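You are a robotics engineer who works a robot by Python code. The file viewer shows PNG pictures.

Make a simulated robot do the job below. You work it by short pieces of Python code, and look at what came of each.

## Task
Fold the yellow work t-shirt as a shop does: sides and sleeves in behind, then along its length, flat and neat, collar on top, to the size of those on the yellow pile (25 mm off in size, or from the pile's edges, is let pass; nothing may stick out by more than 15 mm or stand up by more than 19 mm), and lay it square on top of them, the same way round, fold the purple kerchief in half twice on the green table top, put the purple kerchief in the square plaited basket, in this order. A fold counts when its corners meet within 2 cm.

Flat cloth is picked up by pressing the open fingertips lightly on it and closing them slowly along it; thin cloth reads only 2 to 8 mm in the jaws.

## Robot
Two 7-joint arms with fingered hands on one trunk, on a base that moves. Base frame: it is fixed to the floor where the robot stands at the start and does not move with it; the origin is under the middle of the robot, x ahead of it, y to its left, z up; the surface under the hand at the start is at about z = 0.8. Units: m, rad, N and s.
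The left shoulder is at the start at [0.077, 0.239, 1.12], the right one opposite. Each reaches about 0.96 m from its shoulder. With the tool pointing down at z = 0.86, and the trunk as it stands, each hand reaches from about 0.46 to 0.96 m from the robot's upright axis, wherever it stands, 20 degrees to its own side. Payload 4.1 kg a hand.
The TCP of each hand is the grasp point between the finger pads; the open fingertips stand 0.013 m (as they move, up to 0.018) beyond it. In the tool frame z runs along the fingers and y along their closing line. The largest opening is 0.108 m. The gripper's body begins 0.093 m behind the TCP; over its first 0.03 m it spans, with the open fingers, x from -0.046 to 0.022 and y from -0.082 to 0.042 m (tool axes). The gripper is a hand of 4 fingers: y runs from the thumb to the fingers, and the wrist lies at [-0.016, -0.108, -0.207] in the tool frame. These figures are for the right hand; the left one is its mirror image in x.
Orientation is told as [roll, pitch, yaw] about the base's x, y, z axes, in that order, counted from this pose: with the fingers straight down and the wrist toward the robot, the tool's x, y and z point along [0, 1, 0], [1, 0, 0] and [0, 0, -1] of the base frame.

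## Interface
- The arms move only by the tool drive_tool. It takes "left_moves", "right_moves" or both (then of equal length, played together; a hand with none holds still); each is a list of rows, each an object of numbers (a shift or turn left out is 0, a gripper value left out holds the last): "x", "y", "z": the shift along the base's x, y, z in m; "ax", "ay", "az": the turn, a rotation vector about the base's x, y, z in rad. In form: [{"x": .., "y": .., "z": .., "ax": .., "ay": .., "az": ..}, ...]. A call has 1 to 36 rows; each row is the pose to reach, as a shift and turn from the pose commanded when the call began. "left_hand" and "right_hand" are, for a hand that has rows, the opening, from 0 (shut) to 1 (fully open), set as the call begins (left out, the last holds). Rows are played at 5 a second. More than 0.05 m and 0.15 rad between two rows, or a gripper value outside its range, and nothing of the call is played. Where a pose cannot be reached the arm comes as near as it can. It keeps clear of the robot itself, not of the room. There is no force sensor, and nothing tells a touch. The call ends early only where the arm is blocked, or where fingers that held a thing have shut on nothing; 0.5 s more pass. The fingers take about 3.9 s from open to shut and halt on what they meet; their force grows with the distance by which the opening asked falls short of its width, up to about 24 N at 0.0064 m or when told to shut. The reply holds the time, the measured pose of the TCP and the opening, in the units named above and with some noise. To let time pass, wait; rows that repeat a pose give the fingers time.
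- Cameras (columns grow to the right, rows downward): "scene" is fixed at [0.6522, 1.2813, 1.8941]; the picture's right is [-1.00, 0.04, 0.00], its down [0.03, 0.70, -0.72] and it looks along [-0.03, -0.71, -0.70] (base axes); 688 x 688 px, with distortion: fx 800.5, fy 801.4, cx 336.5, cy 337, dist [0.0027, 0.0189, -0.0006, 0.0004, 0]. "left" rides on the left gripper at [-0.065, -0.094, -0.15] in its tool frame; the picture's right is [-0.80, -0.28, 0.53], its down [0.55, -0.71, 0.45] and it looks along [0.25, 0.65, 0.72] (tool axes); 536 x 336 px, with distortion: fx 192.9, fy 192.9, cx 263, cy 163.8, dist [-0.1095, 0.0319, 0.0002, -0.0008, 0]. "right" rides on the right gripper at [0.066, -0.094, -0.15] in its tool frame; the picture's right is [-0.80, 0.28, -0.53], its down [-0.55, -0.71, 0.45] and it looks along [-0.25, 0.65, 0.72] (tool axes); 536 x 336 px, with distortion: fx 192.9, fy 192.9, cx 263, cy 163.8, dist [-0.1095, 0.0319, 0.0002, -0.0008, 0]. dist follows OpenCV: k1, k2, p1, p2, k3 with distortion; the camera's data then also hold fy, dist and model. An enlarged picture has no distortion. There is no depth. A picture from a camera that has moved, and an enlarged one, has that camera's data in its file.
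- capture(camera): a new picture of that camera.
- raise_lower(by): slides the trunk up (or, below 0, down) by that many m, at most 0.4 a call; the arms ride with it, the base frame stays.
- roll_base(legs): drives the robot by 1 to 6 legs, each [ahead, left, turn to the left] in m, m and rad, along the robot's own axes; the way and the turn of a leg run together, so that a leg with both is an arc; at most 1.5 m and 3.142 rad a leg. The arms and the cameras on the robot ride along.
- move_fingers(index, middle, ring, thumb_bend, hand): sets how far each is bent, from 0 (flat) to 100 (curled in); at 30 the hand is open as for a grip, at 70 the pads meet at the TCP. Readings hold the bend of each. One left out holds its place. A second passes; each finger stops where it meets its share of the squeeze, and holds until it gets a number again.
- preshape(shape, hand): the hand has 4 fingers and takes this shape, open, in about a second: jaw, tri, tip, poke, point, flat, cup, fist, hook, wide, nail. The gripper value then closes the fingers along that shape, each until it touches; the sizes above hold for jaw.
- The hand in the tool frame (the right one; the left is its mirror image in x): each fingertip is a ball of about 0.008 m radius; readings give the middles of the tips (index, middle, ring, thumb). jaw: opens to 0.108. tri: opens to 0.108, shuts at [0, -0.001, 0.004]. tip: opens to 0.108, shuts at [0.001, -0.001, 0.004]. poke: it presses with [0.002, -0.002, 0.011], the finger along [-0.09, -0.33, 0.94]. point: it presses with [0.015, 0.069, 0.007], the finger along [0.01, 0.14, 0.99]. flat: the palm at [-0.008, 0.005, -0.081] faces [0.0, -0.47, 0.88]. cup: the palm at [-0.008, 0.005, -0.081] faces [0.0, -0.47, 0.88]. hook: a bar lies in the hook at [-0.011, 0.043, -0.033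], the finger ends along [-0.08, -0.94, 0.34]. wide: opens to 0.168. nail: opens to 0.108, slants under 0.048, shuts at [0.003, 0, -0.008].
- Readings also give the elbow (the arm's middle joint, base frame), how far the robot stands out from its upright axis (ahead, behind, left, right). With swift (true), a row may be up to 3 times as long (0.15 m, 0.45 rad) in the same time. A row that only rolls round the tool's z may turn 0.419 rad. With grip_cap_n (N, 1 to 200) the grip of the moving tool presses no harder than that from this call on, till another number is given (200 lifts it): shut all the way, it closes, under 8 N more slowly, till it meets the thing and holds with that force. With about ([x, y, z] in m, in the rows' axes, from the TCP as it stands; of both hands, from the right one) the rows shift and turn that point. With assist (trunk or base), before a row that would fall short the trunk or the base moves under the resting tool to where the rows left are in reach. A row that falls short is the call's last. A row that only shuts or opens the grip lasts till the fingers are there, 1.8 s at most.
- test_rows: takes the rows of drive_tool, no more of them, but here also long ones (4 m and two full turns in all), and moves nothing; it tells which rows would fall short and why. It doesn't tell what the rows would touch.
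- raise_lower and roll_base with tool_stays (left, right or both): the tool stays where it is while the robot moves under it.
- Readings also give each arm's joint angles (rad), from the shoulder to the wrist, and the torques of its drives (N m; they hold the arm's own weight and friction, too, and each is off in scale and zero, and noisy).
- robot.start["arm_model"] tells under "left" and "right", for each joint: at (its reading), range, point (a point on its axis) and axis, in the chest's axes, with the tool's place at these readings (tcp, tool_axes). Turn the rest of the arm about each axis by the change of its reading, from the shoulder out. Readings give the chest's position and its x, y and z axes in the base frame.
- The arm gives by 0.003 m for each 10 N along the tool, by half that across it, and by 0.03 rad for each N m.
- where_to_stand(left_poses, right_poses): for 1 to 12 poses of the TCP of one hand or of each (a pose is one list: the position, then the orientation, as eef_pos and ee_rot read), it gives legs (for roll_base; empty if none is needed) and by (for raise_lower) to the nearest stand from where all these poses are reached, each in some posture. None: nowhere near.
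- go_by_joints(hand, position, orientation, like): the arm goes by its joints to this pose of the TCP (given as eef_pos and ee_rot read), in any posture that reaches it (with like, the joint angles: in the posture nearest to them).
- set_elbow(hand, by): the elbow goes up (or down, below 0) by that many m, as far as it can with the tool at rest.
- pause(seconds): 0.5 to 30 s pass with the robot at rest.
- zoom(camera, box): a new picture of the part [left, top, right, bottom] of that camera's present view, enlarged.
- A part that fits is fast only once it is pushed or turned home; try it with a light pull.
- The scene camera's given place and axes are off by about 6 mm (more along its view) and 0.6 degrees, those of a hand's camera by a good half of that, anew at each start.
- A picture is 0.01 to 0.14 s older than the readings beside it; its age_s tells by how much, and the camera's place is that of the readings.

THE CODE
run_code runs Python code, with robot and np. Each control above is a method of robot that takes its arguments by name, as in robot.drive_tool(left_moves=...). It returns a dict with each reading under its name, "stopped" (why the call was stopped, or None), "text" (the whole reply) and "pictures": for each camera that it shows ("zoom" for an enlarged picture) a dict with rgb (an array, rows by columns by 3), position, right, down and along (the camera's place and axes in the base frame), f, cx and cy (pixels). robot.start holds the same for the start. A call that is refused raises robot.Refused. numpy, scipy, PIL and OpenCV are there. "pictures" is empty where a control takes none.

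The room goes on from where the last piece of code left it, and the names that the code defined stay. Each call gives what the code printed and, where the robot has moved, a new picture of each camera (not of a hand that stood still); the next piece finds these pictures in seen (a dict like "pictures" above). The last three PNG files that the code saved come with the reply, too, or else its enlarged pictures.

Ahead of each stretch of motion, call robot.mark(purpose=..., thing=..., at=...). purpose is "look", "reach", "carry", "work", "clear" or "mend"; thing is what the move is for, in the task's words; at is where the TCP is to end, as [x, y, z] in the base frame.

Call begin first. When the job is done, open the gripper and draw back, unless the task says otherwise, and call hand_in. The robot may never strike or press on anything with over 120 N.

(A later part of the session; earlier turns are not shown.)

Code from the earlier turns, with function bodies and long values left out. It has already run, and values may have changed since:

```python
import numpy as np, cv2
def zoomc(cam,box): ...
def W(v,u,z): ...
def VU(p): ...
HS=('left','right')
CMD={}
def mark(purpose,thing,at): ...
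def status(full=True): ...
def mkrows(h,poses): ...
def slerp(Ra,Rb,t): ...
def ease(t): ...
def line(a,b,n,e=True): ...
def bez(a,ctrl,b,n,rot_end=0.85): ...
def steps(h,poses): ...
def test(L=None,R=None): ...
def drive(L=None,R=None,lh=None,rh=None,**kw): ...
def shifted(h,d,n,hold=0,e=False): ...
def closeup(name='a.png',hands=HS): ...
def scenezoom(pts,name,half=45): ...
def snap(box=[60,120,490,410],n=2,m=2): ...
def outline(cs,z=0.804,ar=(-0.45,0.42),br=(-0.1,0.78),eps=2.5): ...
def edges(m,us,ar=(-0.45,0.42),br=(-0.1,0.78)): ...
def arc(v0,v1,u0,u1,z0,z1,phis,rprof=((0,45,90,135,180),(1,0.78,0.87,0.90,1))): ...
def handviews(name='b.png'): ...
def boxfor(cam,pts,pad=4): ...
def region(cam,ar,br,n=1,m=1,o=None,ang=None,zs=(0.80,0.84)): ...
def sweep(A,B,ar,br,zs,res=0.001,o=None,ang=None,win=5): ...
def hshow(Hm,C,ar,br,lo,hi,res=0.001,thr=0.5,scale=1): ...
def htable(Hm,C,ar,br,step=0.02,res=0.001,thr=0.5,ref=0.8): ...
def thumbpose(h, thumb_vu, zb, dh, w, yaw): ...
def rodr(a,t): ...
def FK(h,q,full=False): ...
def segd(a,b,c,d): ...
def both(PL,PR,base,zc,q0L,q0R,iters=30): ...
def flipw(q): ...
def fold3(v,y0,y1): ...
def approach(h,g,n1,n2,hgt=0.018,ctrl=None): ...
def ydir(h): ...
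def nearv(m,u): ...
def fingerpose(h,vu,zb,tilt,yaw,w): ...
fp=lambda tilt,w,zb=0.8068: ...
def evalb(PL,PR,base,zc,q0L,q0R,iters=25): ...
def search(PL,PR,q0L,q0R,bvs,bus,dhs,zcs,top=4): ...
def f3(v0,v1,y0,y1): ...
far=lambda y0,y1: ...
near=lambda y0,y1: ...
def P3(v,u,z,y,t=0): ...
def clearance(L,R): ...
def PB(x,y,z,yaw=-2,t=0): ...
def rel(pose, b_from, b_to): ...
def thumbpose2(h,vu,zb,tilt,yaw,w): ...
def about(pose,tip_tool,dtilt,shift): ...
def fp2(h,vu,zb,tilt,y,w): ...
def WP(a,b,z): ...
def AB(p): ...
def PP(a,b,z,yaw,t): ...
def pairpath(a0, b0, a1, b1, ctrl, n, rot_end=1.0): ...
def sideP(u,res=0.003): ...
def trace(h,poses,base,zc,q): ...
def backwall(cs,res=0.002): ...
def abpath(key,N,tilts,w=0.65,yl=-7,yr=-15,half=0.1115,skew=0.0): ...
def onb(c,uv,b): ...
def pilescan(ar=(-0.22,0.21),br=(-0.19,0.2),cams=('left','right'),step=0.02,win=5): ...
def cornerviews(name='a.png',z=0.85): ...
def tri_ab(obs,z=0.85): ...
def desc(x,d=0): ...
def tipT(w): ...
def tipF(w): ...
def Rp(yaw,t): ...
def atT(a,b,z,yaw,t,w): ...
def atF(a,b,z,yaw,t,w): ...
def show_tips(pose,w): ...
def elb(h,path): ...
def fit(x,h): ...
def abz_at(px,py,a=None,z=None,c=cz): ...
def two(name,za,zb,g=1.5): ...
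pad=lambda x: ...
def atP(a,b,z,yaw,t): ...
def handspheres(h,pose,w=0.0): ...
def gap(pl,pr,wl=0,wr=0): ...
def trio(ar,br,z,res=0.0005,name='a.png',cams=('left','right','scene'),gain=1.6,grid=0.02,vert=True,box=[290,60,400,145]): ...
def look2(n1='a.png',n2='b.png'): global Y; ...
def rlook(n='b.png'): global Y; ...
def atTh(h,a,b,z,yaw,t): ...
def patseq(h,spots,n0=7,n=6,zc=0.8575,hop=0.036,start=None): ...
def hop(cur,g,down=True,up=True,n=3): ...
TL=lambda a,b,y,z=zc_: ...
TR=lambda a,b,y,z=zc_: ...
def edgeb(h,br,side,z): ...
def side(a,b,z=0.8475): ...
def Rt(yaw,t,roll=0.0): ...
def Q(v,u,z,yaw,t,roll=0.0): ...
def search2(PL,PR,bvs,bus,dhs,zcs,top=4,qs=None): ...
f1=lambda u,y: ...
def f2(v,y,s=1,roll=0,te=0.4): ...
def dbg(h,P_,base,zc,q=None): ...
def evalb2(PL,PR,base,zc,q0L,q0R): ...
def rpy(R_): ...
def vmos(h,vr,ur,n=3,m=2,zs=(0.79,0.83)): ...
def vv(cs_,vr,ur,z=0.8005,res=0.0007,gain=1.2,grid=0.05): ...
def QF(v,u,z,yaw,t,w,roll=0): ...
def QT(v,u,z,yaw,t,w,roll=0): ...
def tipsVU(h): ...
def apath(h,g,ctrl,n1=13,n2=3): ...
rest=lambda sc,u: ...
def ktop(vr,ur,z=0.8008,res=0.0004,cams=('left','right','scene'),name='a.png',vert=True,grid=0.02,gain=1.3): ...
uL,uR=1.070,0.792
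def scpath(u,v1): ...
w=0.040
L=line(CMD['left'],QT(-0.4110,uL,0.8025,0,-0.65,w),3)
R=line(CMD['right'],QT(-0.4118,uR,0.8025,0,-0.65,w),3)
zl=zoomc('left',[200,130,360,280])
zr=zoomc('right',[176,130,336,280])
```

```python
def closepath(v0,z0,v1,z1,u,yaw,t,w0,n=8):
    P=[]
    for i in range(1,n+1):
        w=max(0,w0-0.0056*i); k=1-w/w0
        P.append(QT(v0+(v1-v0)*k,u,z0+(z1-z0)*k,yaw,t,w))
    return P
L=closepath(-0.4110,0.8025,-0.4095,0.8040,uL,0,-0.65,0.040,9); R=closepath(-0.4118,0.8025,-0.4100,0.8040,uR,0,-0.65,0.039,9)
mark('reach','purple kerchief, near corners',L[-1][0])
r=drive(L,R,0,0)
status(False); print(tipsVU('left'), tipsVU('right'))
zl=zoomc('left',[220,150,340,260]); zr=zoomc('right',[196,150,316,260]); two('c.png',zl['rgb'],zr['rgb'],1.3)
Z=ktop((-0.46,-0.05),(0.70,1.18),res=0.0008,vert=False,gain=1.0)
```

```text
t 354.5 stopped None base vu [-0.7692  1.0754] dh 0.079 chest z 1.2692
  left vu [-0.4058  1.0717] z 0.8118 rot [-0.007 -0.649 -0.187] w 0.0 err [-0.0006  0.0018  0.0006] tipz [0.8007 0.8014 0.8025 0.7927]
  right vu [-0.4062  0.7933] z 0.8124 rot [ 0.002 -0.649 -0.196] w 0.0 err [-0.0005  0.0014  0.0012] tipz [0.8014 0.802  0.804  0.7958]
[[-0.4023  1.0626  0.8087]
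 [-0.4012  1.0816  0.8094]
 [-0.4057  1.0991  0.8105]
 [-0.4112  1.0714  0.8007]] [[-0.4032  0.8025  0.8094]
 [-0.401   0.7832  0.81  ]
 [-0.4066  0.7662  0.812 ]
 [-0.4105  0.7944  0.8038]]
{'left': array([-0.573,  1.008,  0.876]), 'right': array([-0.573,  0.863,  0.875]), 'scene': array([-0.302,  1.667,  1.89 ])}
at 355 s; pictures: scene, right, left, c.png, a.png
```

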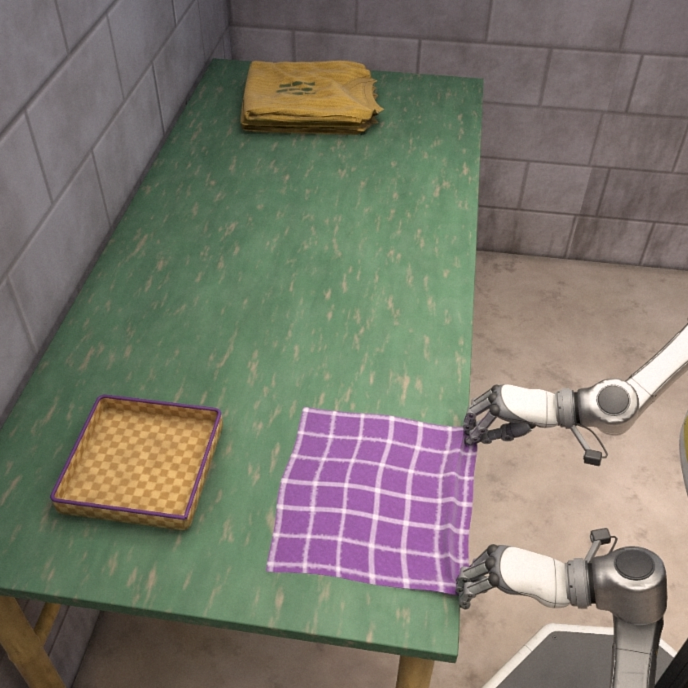

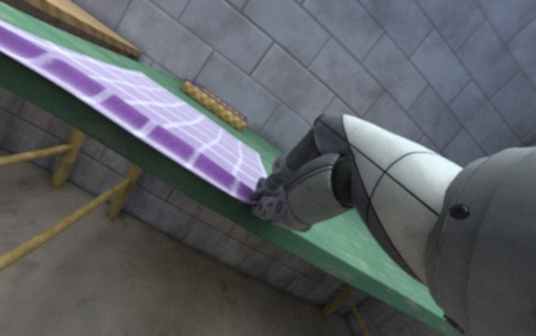

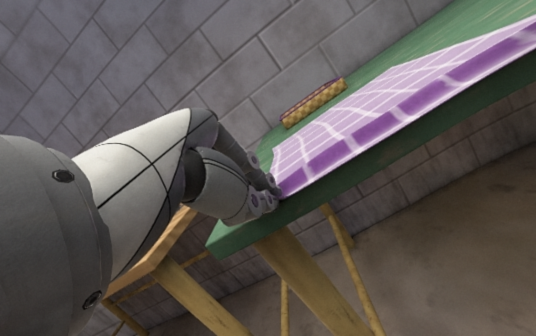

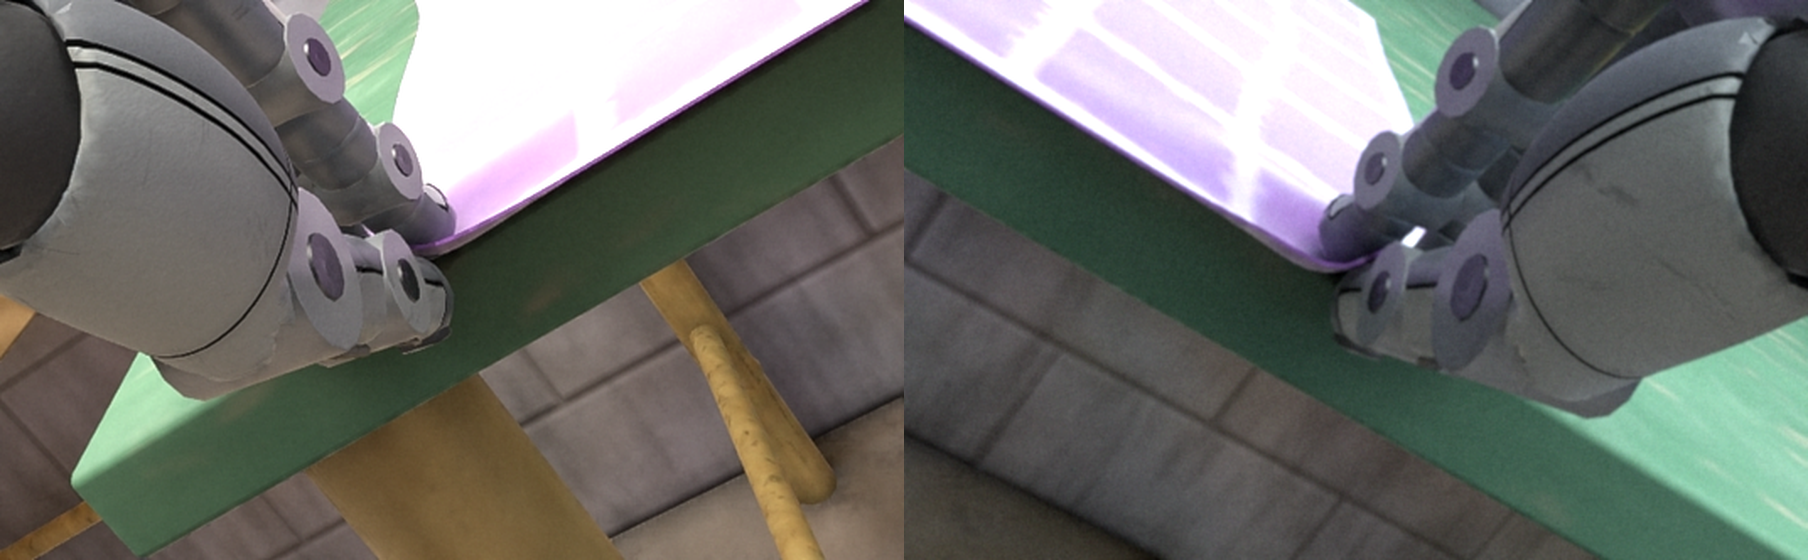

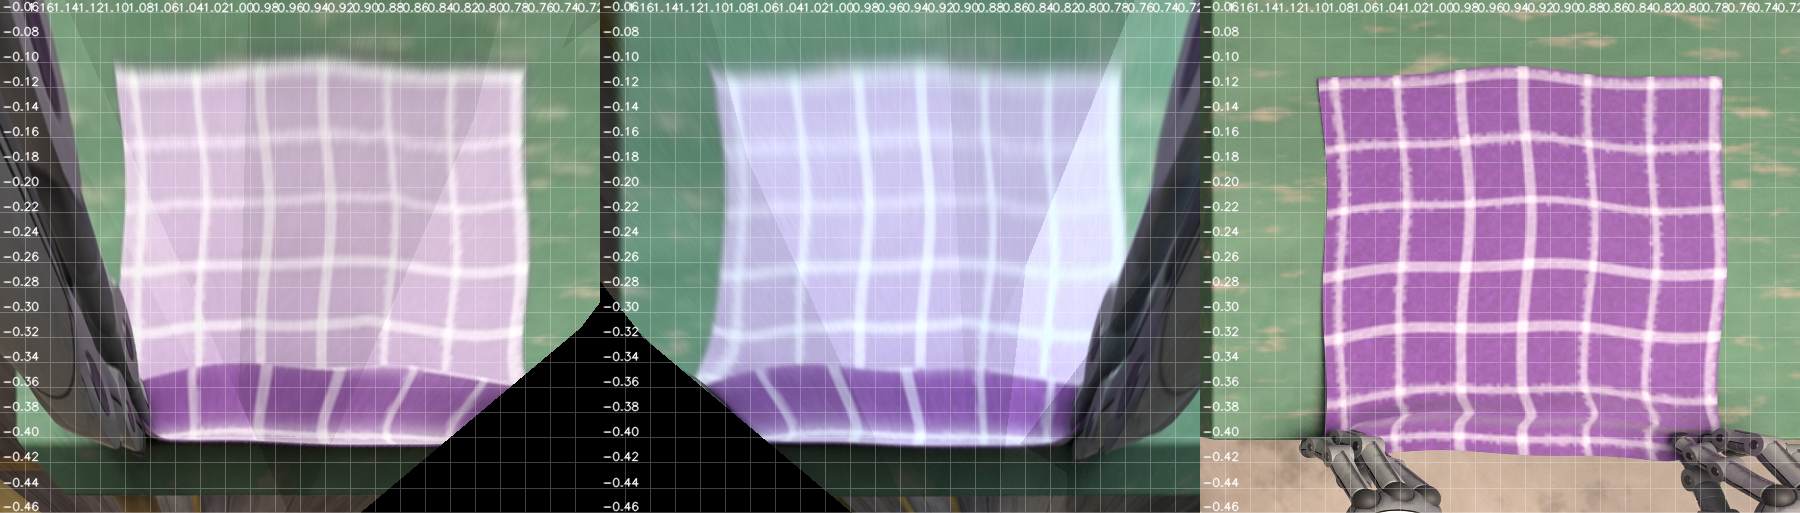

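```python
def QP(v,u,z,yaw,t,roll=0): R_=Rt(yaw,t,roll); return (W(v,u,z)-R_@np.array([0,0,0.004]),R_)
for h in HS:
    p=CMD[h][0]+CMD[h][1]@np.array([0,0,0.004]); print(h,VU(p),p[2])
arc=[(-0.400,0.822,-0.63),(-0.392,0.838,-0.58),(-0.378,0.858,-0.50),(-0.360,0.877,-0.41),(-0.338,0.893,-0.32),(-0.314,0.904,-0.23),(-0.290,0.909,-0.14),(-0.268,0.910,-0.06),
     (-0.246,0.906,0.03),(-0.222,0.897,0.12),(-0.199,0.883,0.21),(-0.178,0.866,0.30),(-0.160,0.848,0.38),(-0.147,0.833,0.43),(-0.140,0.824,0.45)]
L=[QP(v,uL,z,0,t) for v,z,t in arc]; R=[QP(v,uR,z,0,t) for v,z,t in arc]
print([round(float(np.hypot(v+0.268,z-0.801)),3) for v,z,t in arc])
print(test(L,R))
```

```text
left [-0.4025  1.07  ] 0.8080454074473393
right [-0.403  0.792] 0.8080454074473393
[0.134, 0.129, 0.124, 0.119, 0.116, 0.113, 0.11, 0.109, 0.107, 0.106, 0.107, 0.111, 0.118, 0.125, 0.13]
L steps [0.028 0.09 ]
R steps [0.028 0.09 ]
every row is in reach
True
at 355 s; pictures: scene
```

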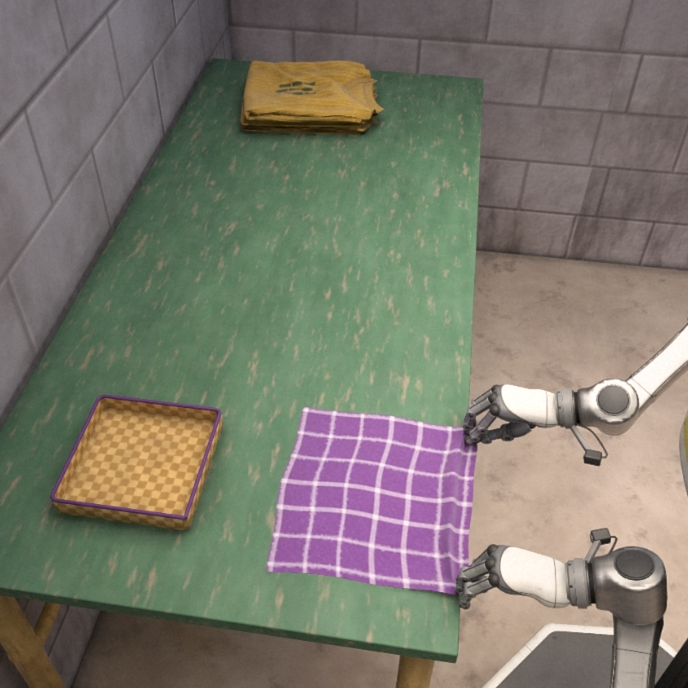

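```python
mark('work','purple kerchief, first fold',L[-1][0])
r=drive(L[:6],R[:6])
status(False); print(tipsVU('left'), tipsVU('right'))
zl=zoomc('left',[220,150,340,260]); zr=zoomc('right',[196,150,316,260]); two('c.png',zl['rgb'],zr['rgb'],1.3)
Z=ktop((-0.42,-0.05),(0.70,1.18),res=0.0008,vert=False,gain=1.0)
```

```text
t 357.9 stopped None base vu [-0.7691  1.0754] dh 0.079 chest z 1.2682
  left vu [-0.3148  1.0715] z 0.9077 rot [-0.004 -0.229 -0.194] w 0.0 err [ 0.0004  0.0015 -0.0002] tipz [0.8965 0.896  0.8985 0.8954]
  right vu [-0.3139  0.7928] z 0.9082 rot [-0.002 -0.225 -0.192] w 0.0 err [0.0011 0.0006 0.0003] tipz [0.8964 0.8959 0.9001 0.8959]
[[-0.3096  1.0621  0.9045]
 [-0.3138  1.0819  0.904 ]
 [-0.3151  1.099   0.9065]
 [-0.3179  1.0688  0.9034]] [[-0.3101  0.8012  0.9044]
 [-0.3131  0.7807  0.9039]
 [-0.3143  0.7657  0.9081]
 [-0.3193  0.7935  0.9039]]
{'left': array([-0.441,  1.009,  1.034]), 'right': array([-0.441,  0.863,  1.033]), 'scene': array([-0.302,  1.667,  1.89 ])}
at 358 s; pictures: scene, right, left, c.png, a.png
```

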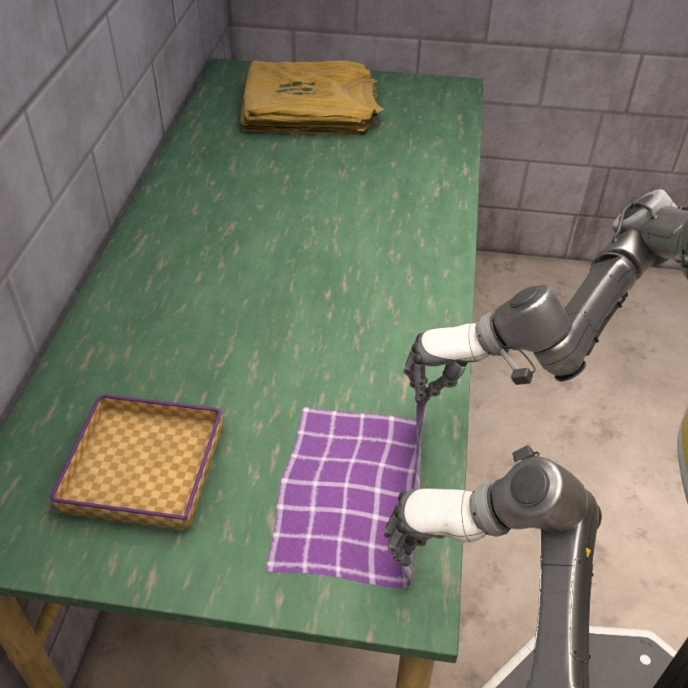

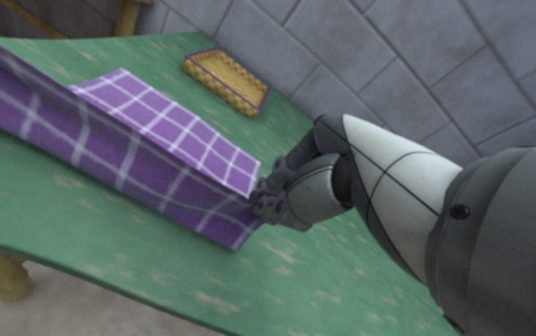

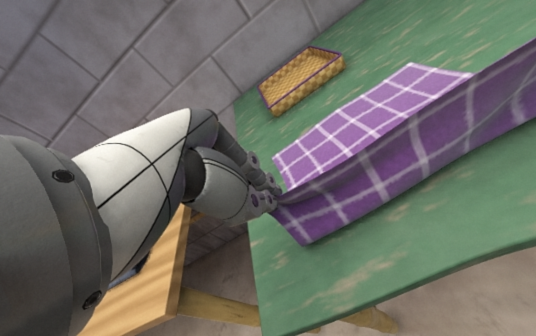

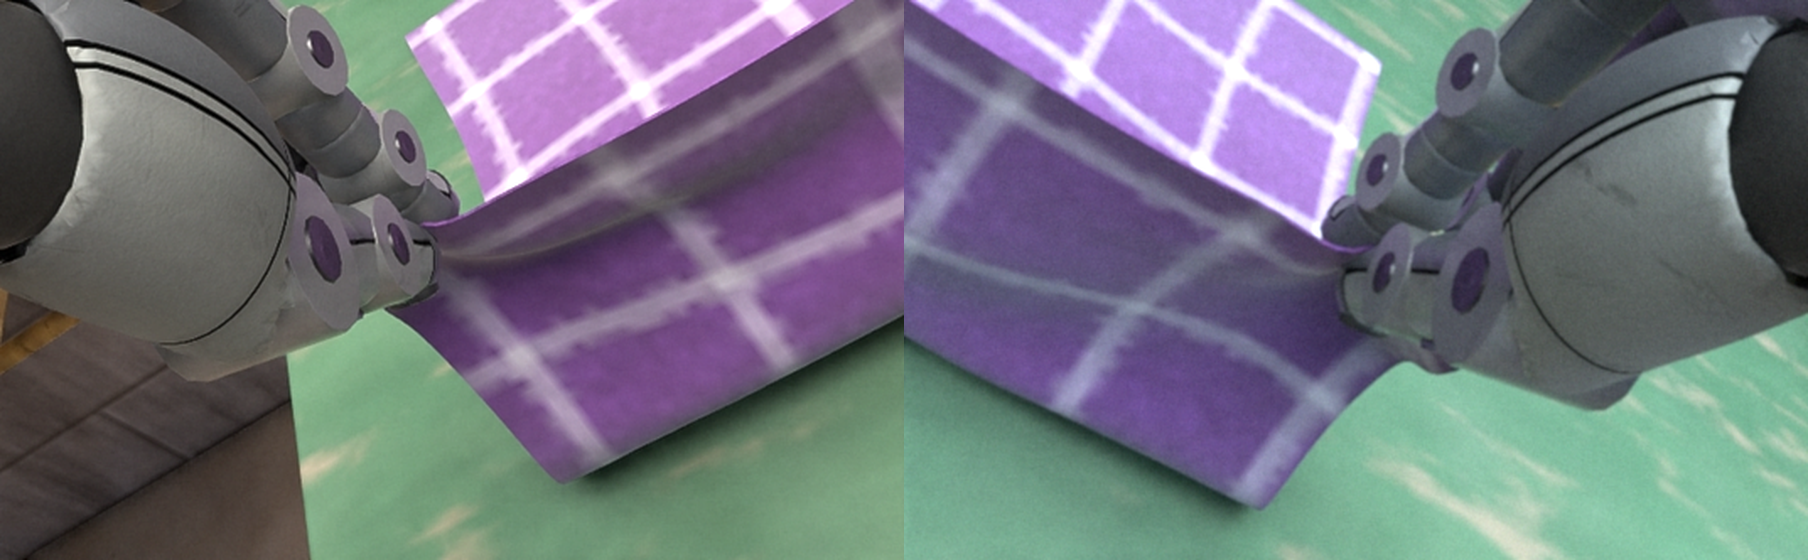

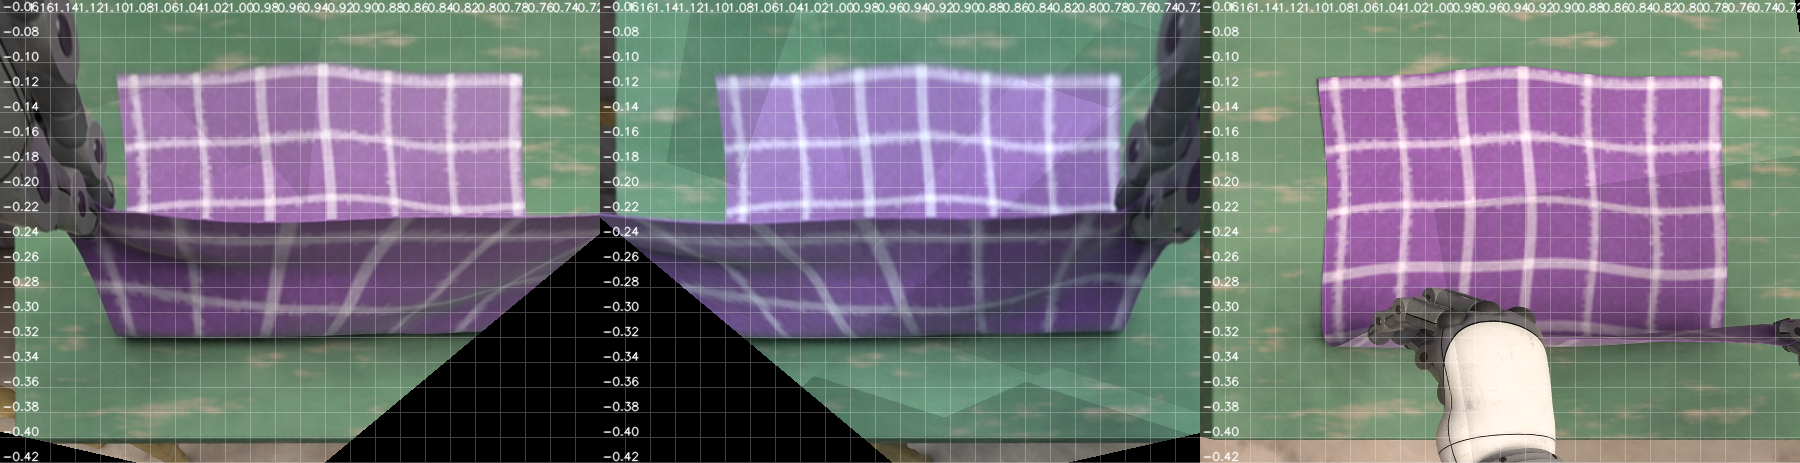

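```python
rest=arc[6:14]
n=len(rest)
L=[QP(v,uL+(1.064-uL)*(i+1)/n,z,0,t) for i,(v,z,t) in enumerate(rest)]; R=[QP(v,uR+(0.788-uR)*(i+1)/n,z,0,t) for i,(v,z,t) in enumerate(rest)]
mark('work','purple kerchief, first fold',L[-1][0])
r=drive(L,R)
status(False); print(tipsVU('left'), tipsVU('right'))
zl=zoomc('left',[220,150,340,260]); zr=zoomc('right',[196,150,316,260]); two('c.png',zl['rgb'],zr['rgb'],1.3)
Z=ktop((-0.32,-0.05),(0.70,1.16),res=0.0005,vert=True,gain=1.0)
```

```text
t 360.4 stopped None base vu [-0.7692  1.0754] dh 0.079 chest z 1.2691
  left vu [-0.1458  1.0662] z 0.8371 rot [-0.005  0.428 -0.195] w 0.0 err [-0.0001  0.0022  0.0005] tipz [0.8234 0.8255 0.8283 0.8276]
  right vu [-0.1454  0.7897] z 0.8370 rot [-0.002  0.431 -0.192] w 0.0 err [0.0002 0.0016 0.0004] tipz [0.8241 0.8259 0.8291 0.8291]
[[-0.1436  1.0567  0.8314]
 [-0.1472  1.0766  0.8335]
 [-0.1467  1.0937  0.8363]
 [-0.1509  1.0635  0.8356]] [[-0.1455  0.7998  0.8321]
 [-0.1475  0.7779  0.8339]
 [-0.1458  0.7626  0.8371]
 [-0.1511  0.7922  0.8371]]
{'left': array([-0.168,  1.004,  1.013]), 'right': array([-0.168,  0.859,  1.012]), 'scene': array([-0.302,  1.667,  1.89 ])}
at 362 s; pictures: scene, right, left, c.png, a.png
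```

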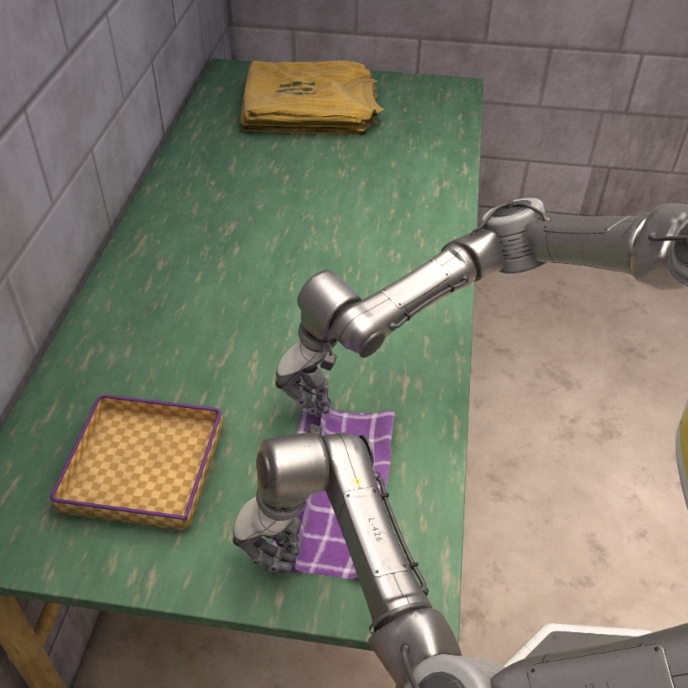

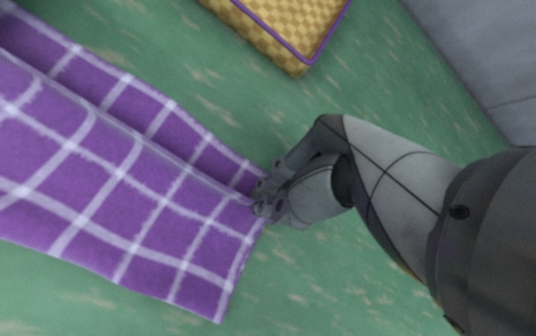

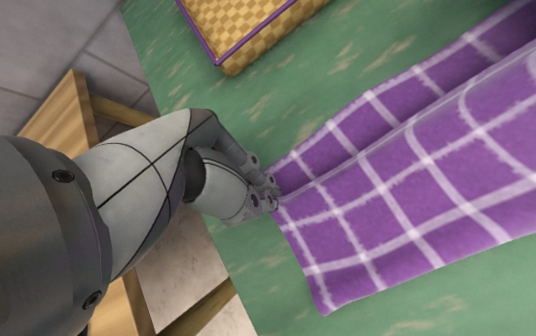

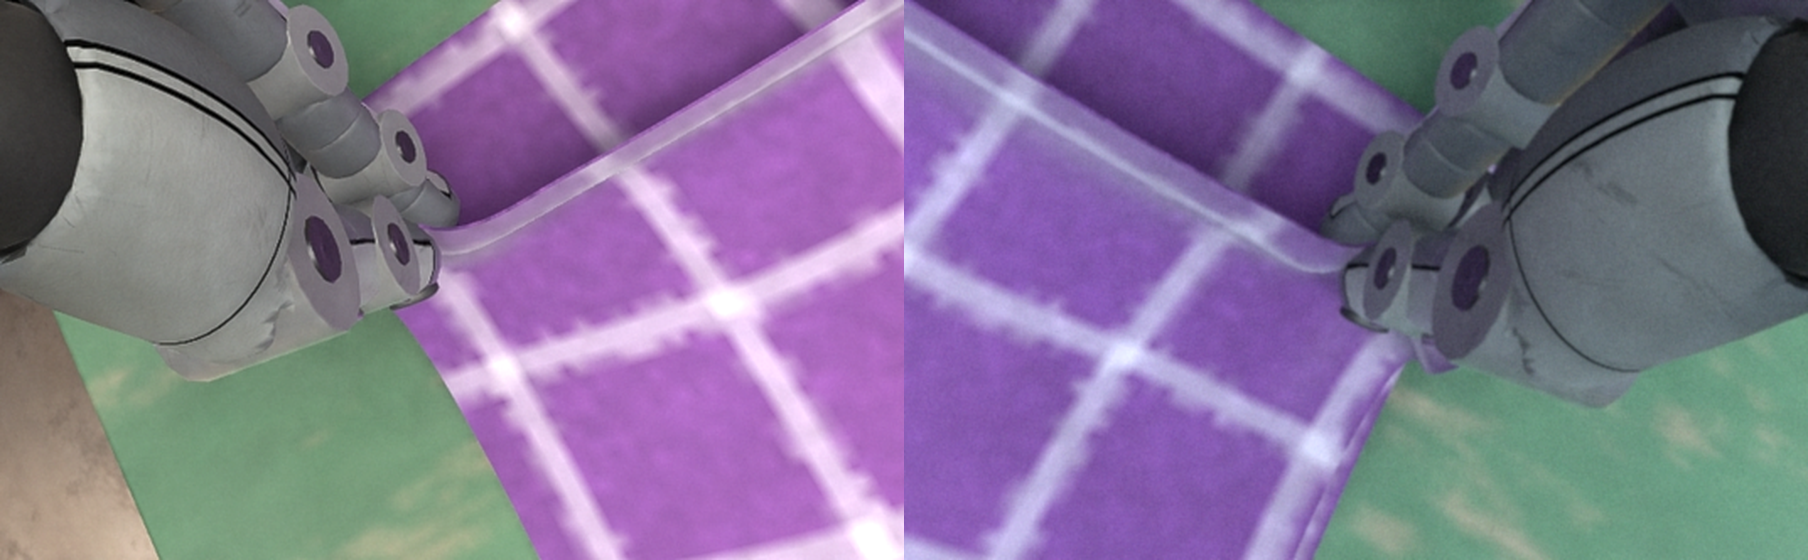

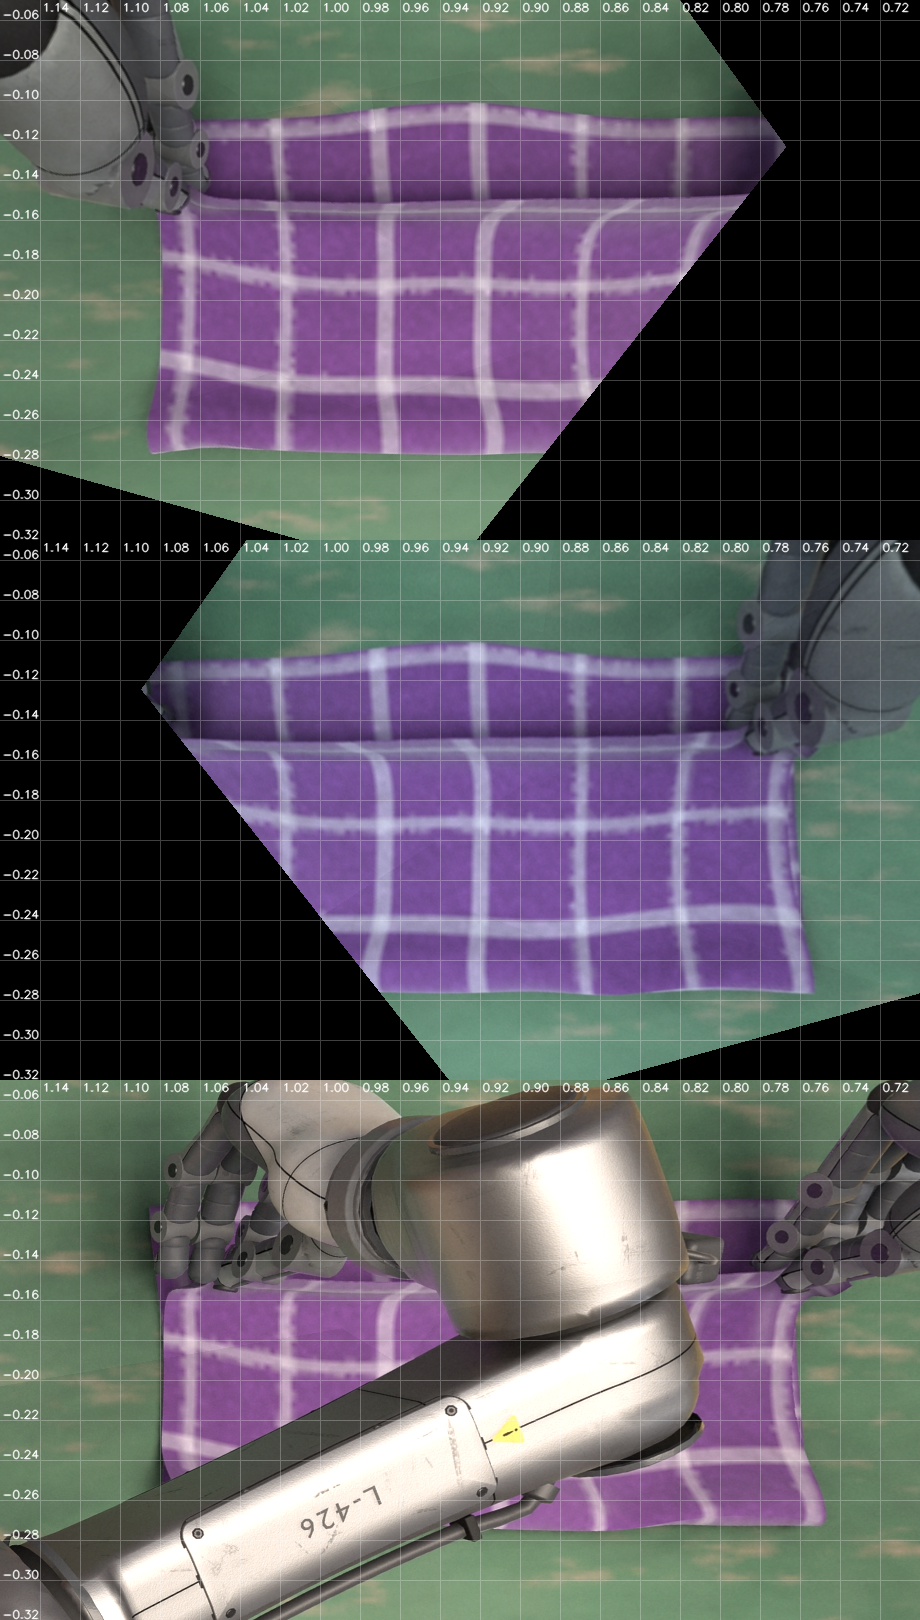

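```python
end=[(-0.139,0.825,0.45),(-0.131,0.818,0.45),(-0.126,0.8140,0.45)]
L=[QP(v,1.0645,z,0,t) for v,z,t in end]; R=[QP(v+0.001*(i+1)/3,0.7875,z-0.0005,0,t) for i,(v,z,t) in enumerate(end)]
mark('work','purple kerchief, first fold',L[-1][0])
r=drive(L,R)
status(False); print(tipsVU('left'), tipsVU('right'))
zl=zoomc('left',[220,150,340,260]); zr=zoomc('right',[196,150,316,260]); two('c.png',zl['rgb'],zr['rgb'],1.3)
Z=ktop((-0.30,-0.07),(0.72,1.14),res=0.0005,vert=True,gain=1.1)
```

```text
t 363.7 stopped None base vu [-0.7692  1.0754] dh 0.079 chest z 1.2691
  left vu [-0.1248  1.0672] z 0.8175 rot [ 0.002  0.445 -0.192] w 0.0 err [-0.      0.0027 -0.0001] tipz [0.8037 0.806  0.8089 0.8081]
  right vu [-0.1229  0.789 ] z 0.8178 rot [-0.002  0.454 -0.194] w 0.0 err [0.0006 0.0014 0.0007] tipz [0.805  0.8068 0.8099 0.81  ]
[[-0.1227  1.0578  0.8117]
 [-0.1263  1.0776  0.814 ]
 [-0.1258  1.0947  0.8169]
 [-0.1299  1.0645  0.8161]] [[-0.123   0.7992  0.813 ]
 [-0.1251  0.7773  0.8148]
 [-0.1233  0.7619  0.8179]
 [-0.1286  0.7916  0.818 ]]
{'left': array([-0.145,  1.003,  0.995]), 'right': array([-0.142,  0.859,  0.994]), 'scene': array([-0.302,  1.667,  1.89 ])}
at 364 s; pictures: scene, right, left, c.png, a.png
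```

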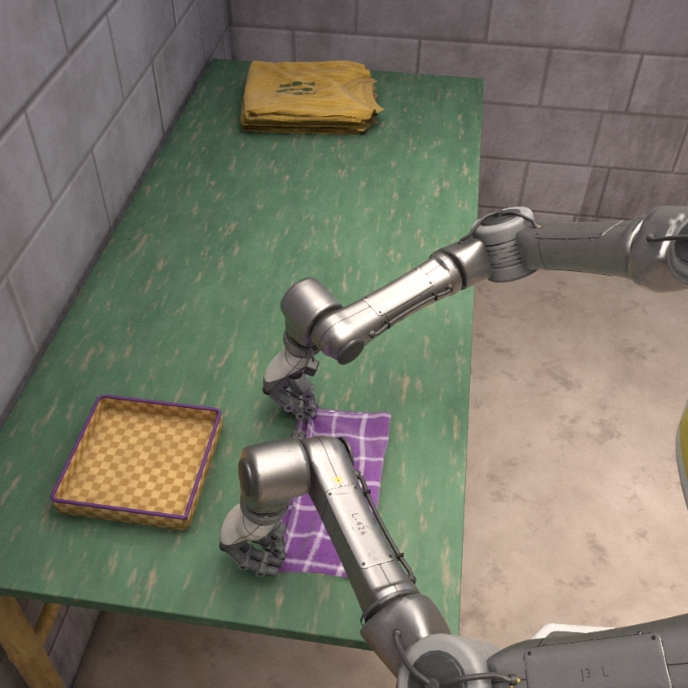

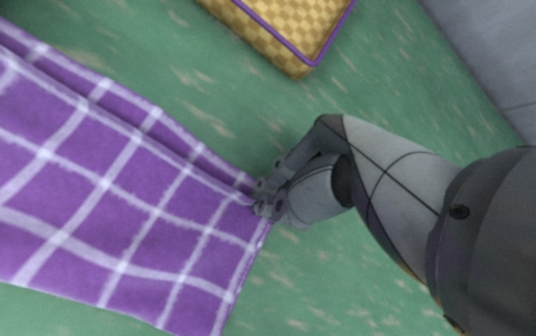

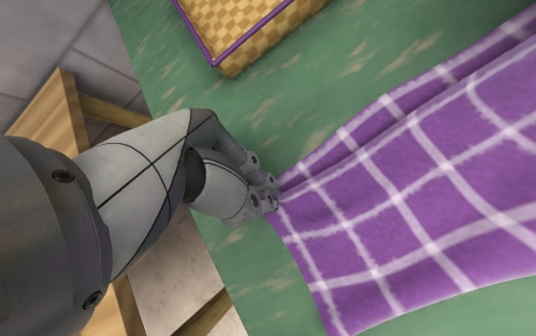

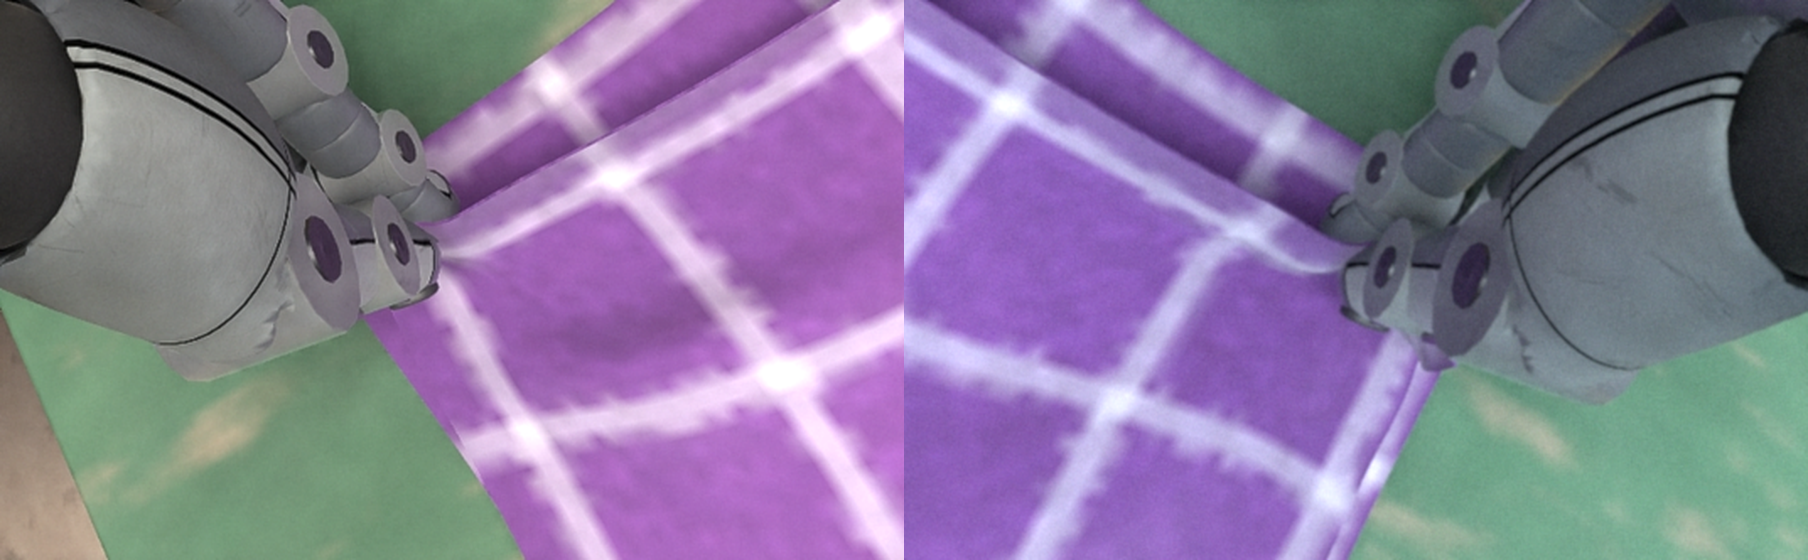

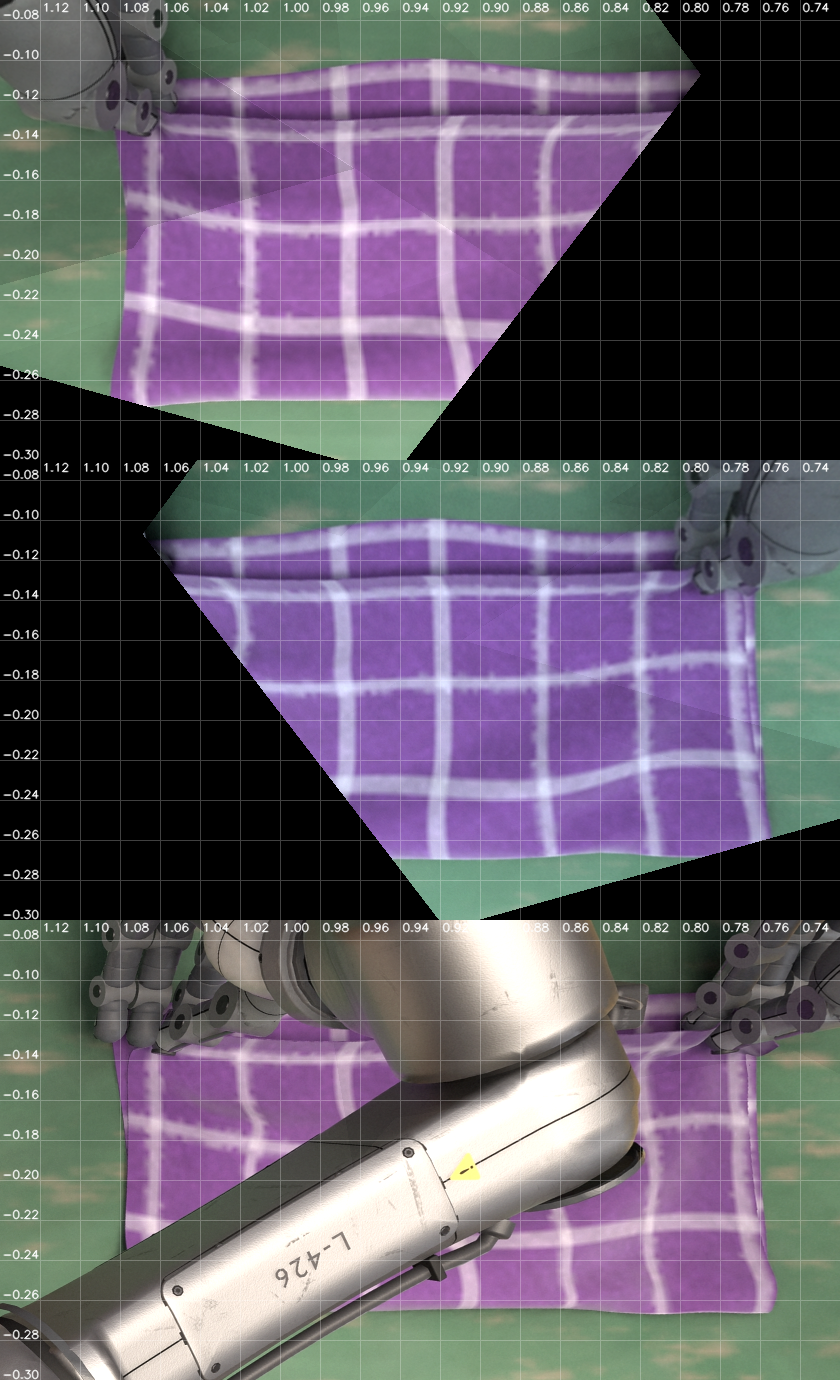

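```python
def relpath(h,u,yaw,t,wend,sg=1):
    p=CMD[h][0]+CMD[h][1]@tipF(0); v0=VU(p)[0]; z0=p[2]
    P=[]
    for i in range(1,9):
        w=min(wend,0.0056*i)
        P.append(QF(v0+0.0040*i,u,z0+0.0015+0.0002*i,yaw,t,w))
    print(v0,z0)
    return P
L=relpath('left',1.0645,0,0.45,0.045); R=relpath('right',0.7875,0,0.45,0.045)
L+=bez(L[-1],[W(-0.10,1.0645,0.85)],Q(-0.125,1.075,0.885,0,0.2),5); R+=bez(R[-1],[W(-0.10,0.7875,0.85)],Q(-0.125,0.81,0.885,0,0.2),5)
for p,i in zip(L,range(1,20)):
    w=min(0.045,0.0056*i); t=p[0]+p[1]@tipT(w); f=p[0]+p[1]@tipF(w)
    print(np.round(np.r_[VU(t),t[2]],4),np.round(np.r_[VU(f),f[2]],4))
print(test(L,R))
```

```text
-0.11879642318117864 0.8105202757271102
-0.11779642318117853 0.8100202757271102
[-0.1338  1.0645  0.8225] [-0.1148  1.0645  0.8122]
[-0.1349  1.0645  0.8252] [-0.1108  1.0645  0.8124]
[-0.1359  1.0645  0.8278] [-0.1068  1.0645  0.8126]
[-0.1369  1.0645  0.8304] [-0.1028  1.0645  0.8128]
[-0.138   1.0645  0.8331] [-0.0988  1.0645  0.813 ]
[-0.139   1.0645  0.8357] [-0.0948  1.0645  0.8132]
[-0.1401  1.0645  0.8383] [-0.0908  1.0645  0.8134]
[-0.1411  1.0645  0.841 ] [-0.0868  1.0645  0.8136]
[-0.1388  1.0647  0.8459] [-0.083   1.0647  0.8212]
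[-0.1382  1.066   0.8545] [-0.0809  1.066   0.8336]
[-0.1417  1.0686  0.866 ] [-0.0831  1.0686  0.849 ]
[-0.1487  1.0721  0.8781] [-0.0893  1.0721  0.8645]
[-0.1555  1.075   0.8881] [-0.0959  1.075   0.875 ]
L steps [0.016 0.069]
R steps [0.017 0.069]
every row is in reach
True
at 364 s; pictures: scene
```

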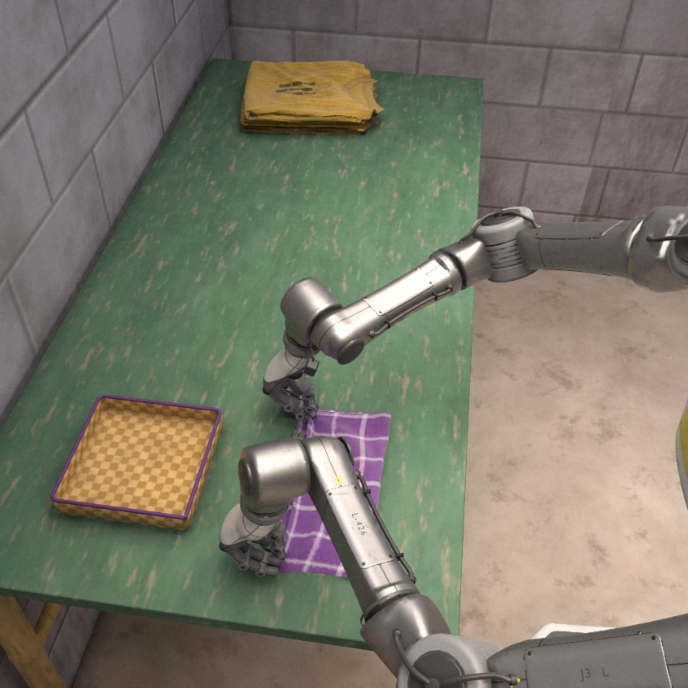

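```python
mark('clear','purple kerchief',L[10][0])
r=drive(L[:11],R[:11],0.045/0.108,0.045/0.108)
status(False)
Z=ktop((-0.30,-0.07),(0.72,1.14),res=0.0005,vert=True,gain=1.1)
zl=zoomc('left',[200,130,360,280]); zr=zoomc('right',[176,130,336,280]); two('c.png',zl['rgb'],zr['rgb'],1.2)
```

```text
t 366.5 stopped None base vu [-0.7692  1.0754] dh 0.079 chest z 1.2691
  left vu [-0.1126  1.0707] z 0.8611 rot [ 0.003  0.264 -0.192] w 0.0459 err [-0.0007  0.0023  0.0002] tipz [0.8413 0.8413 0.8445 0.8586]
  right vu [-0.112   0.7976] z 0.8620 rot [-0.002  0.267 -0.194] w 0.045 err [-0.0004  0.0014  0.0012] tipz [0.8425 0.8422 0.8456 0.8591]
{'left': array([-0.164,  1.007,  1.031]), 'right': array([-0.164,  0.867,  1.032]), 'scene': array([-0.302,  1.667,  1.89 ])}
at 367 s; pictures: scene, right, left, a.png, c.png
```

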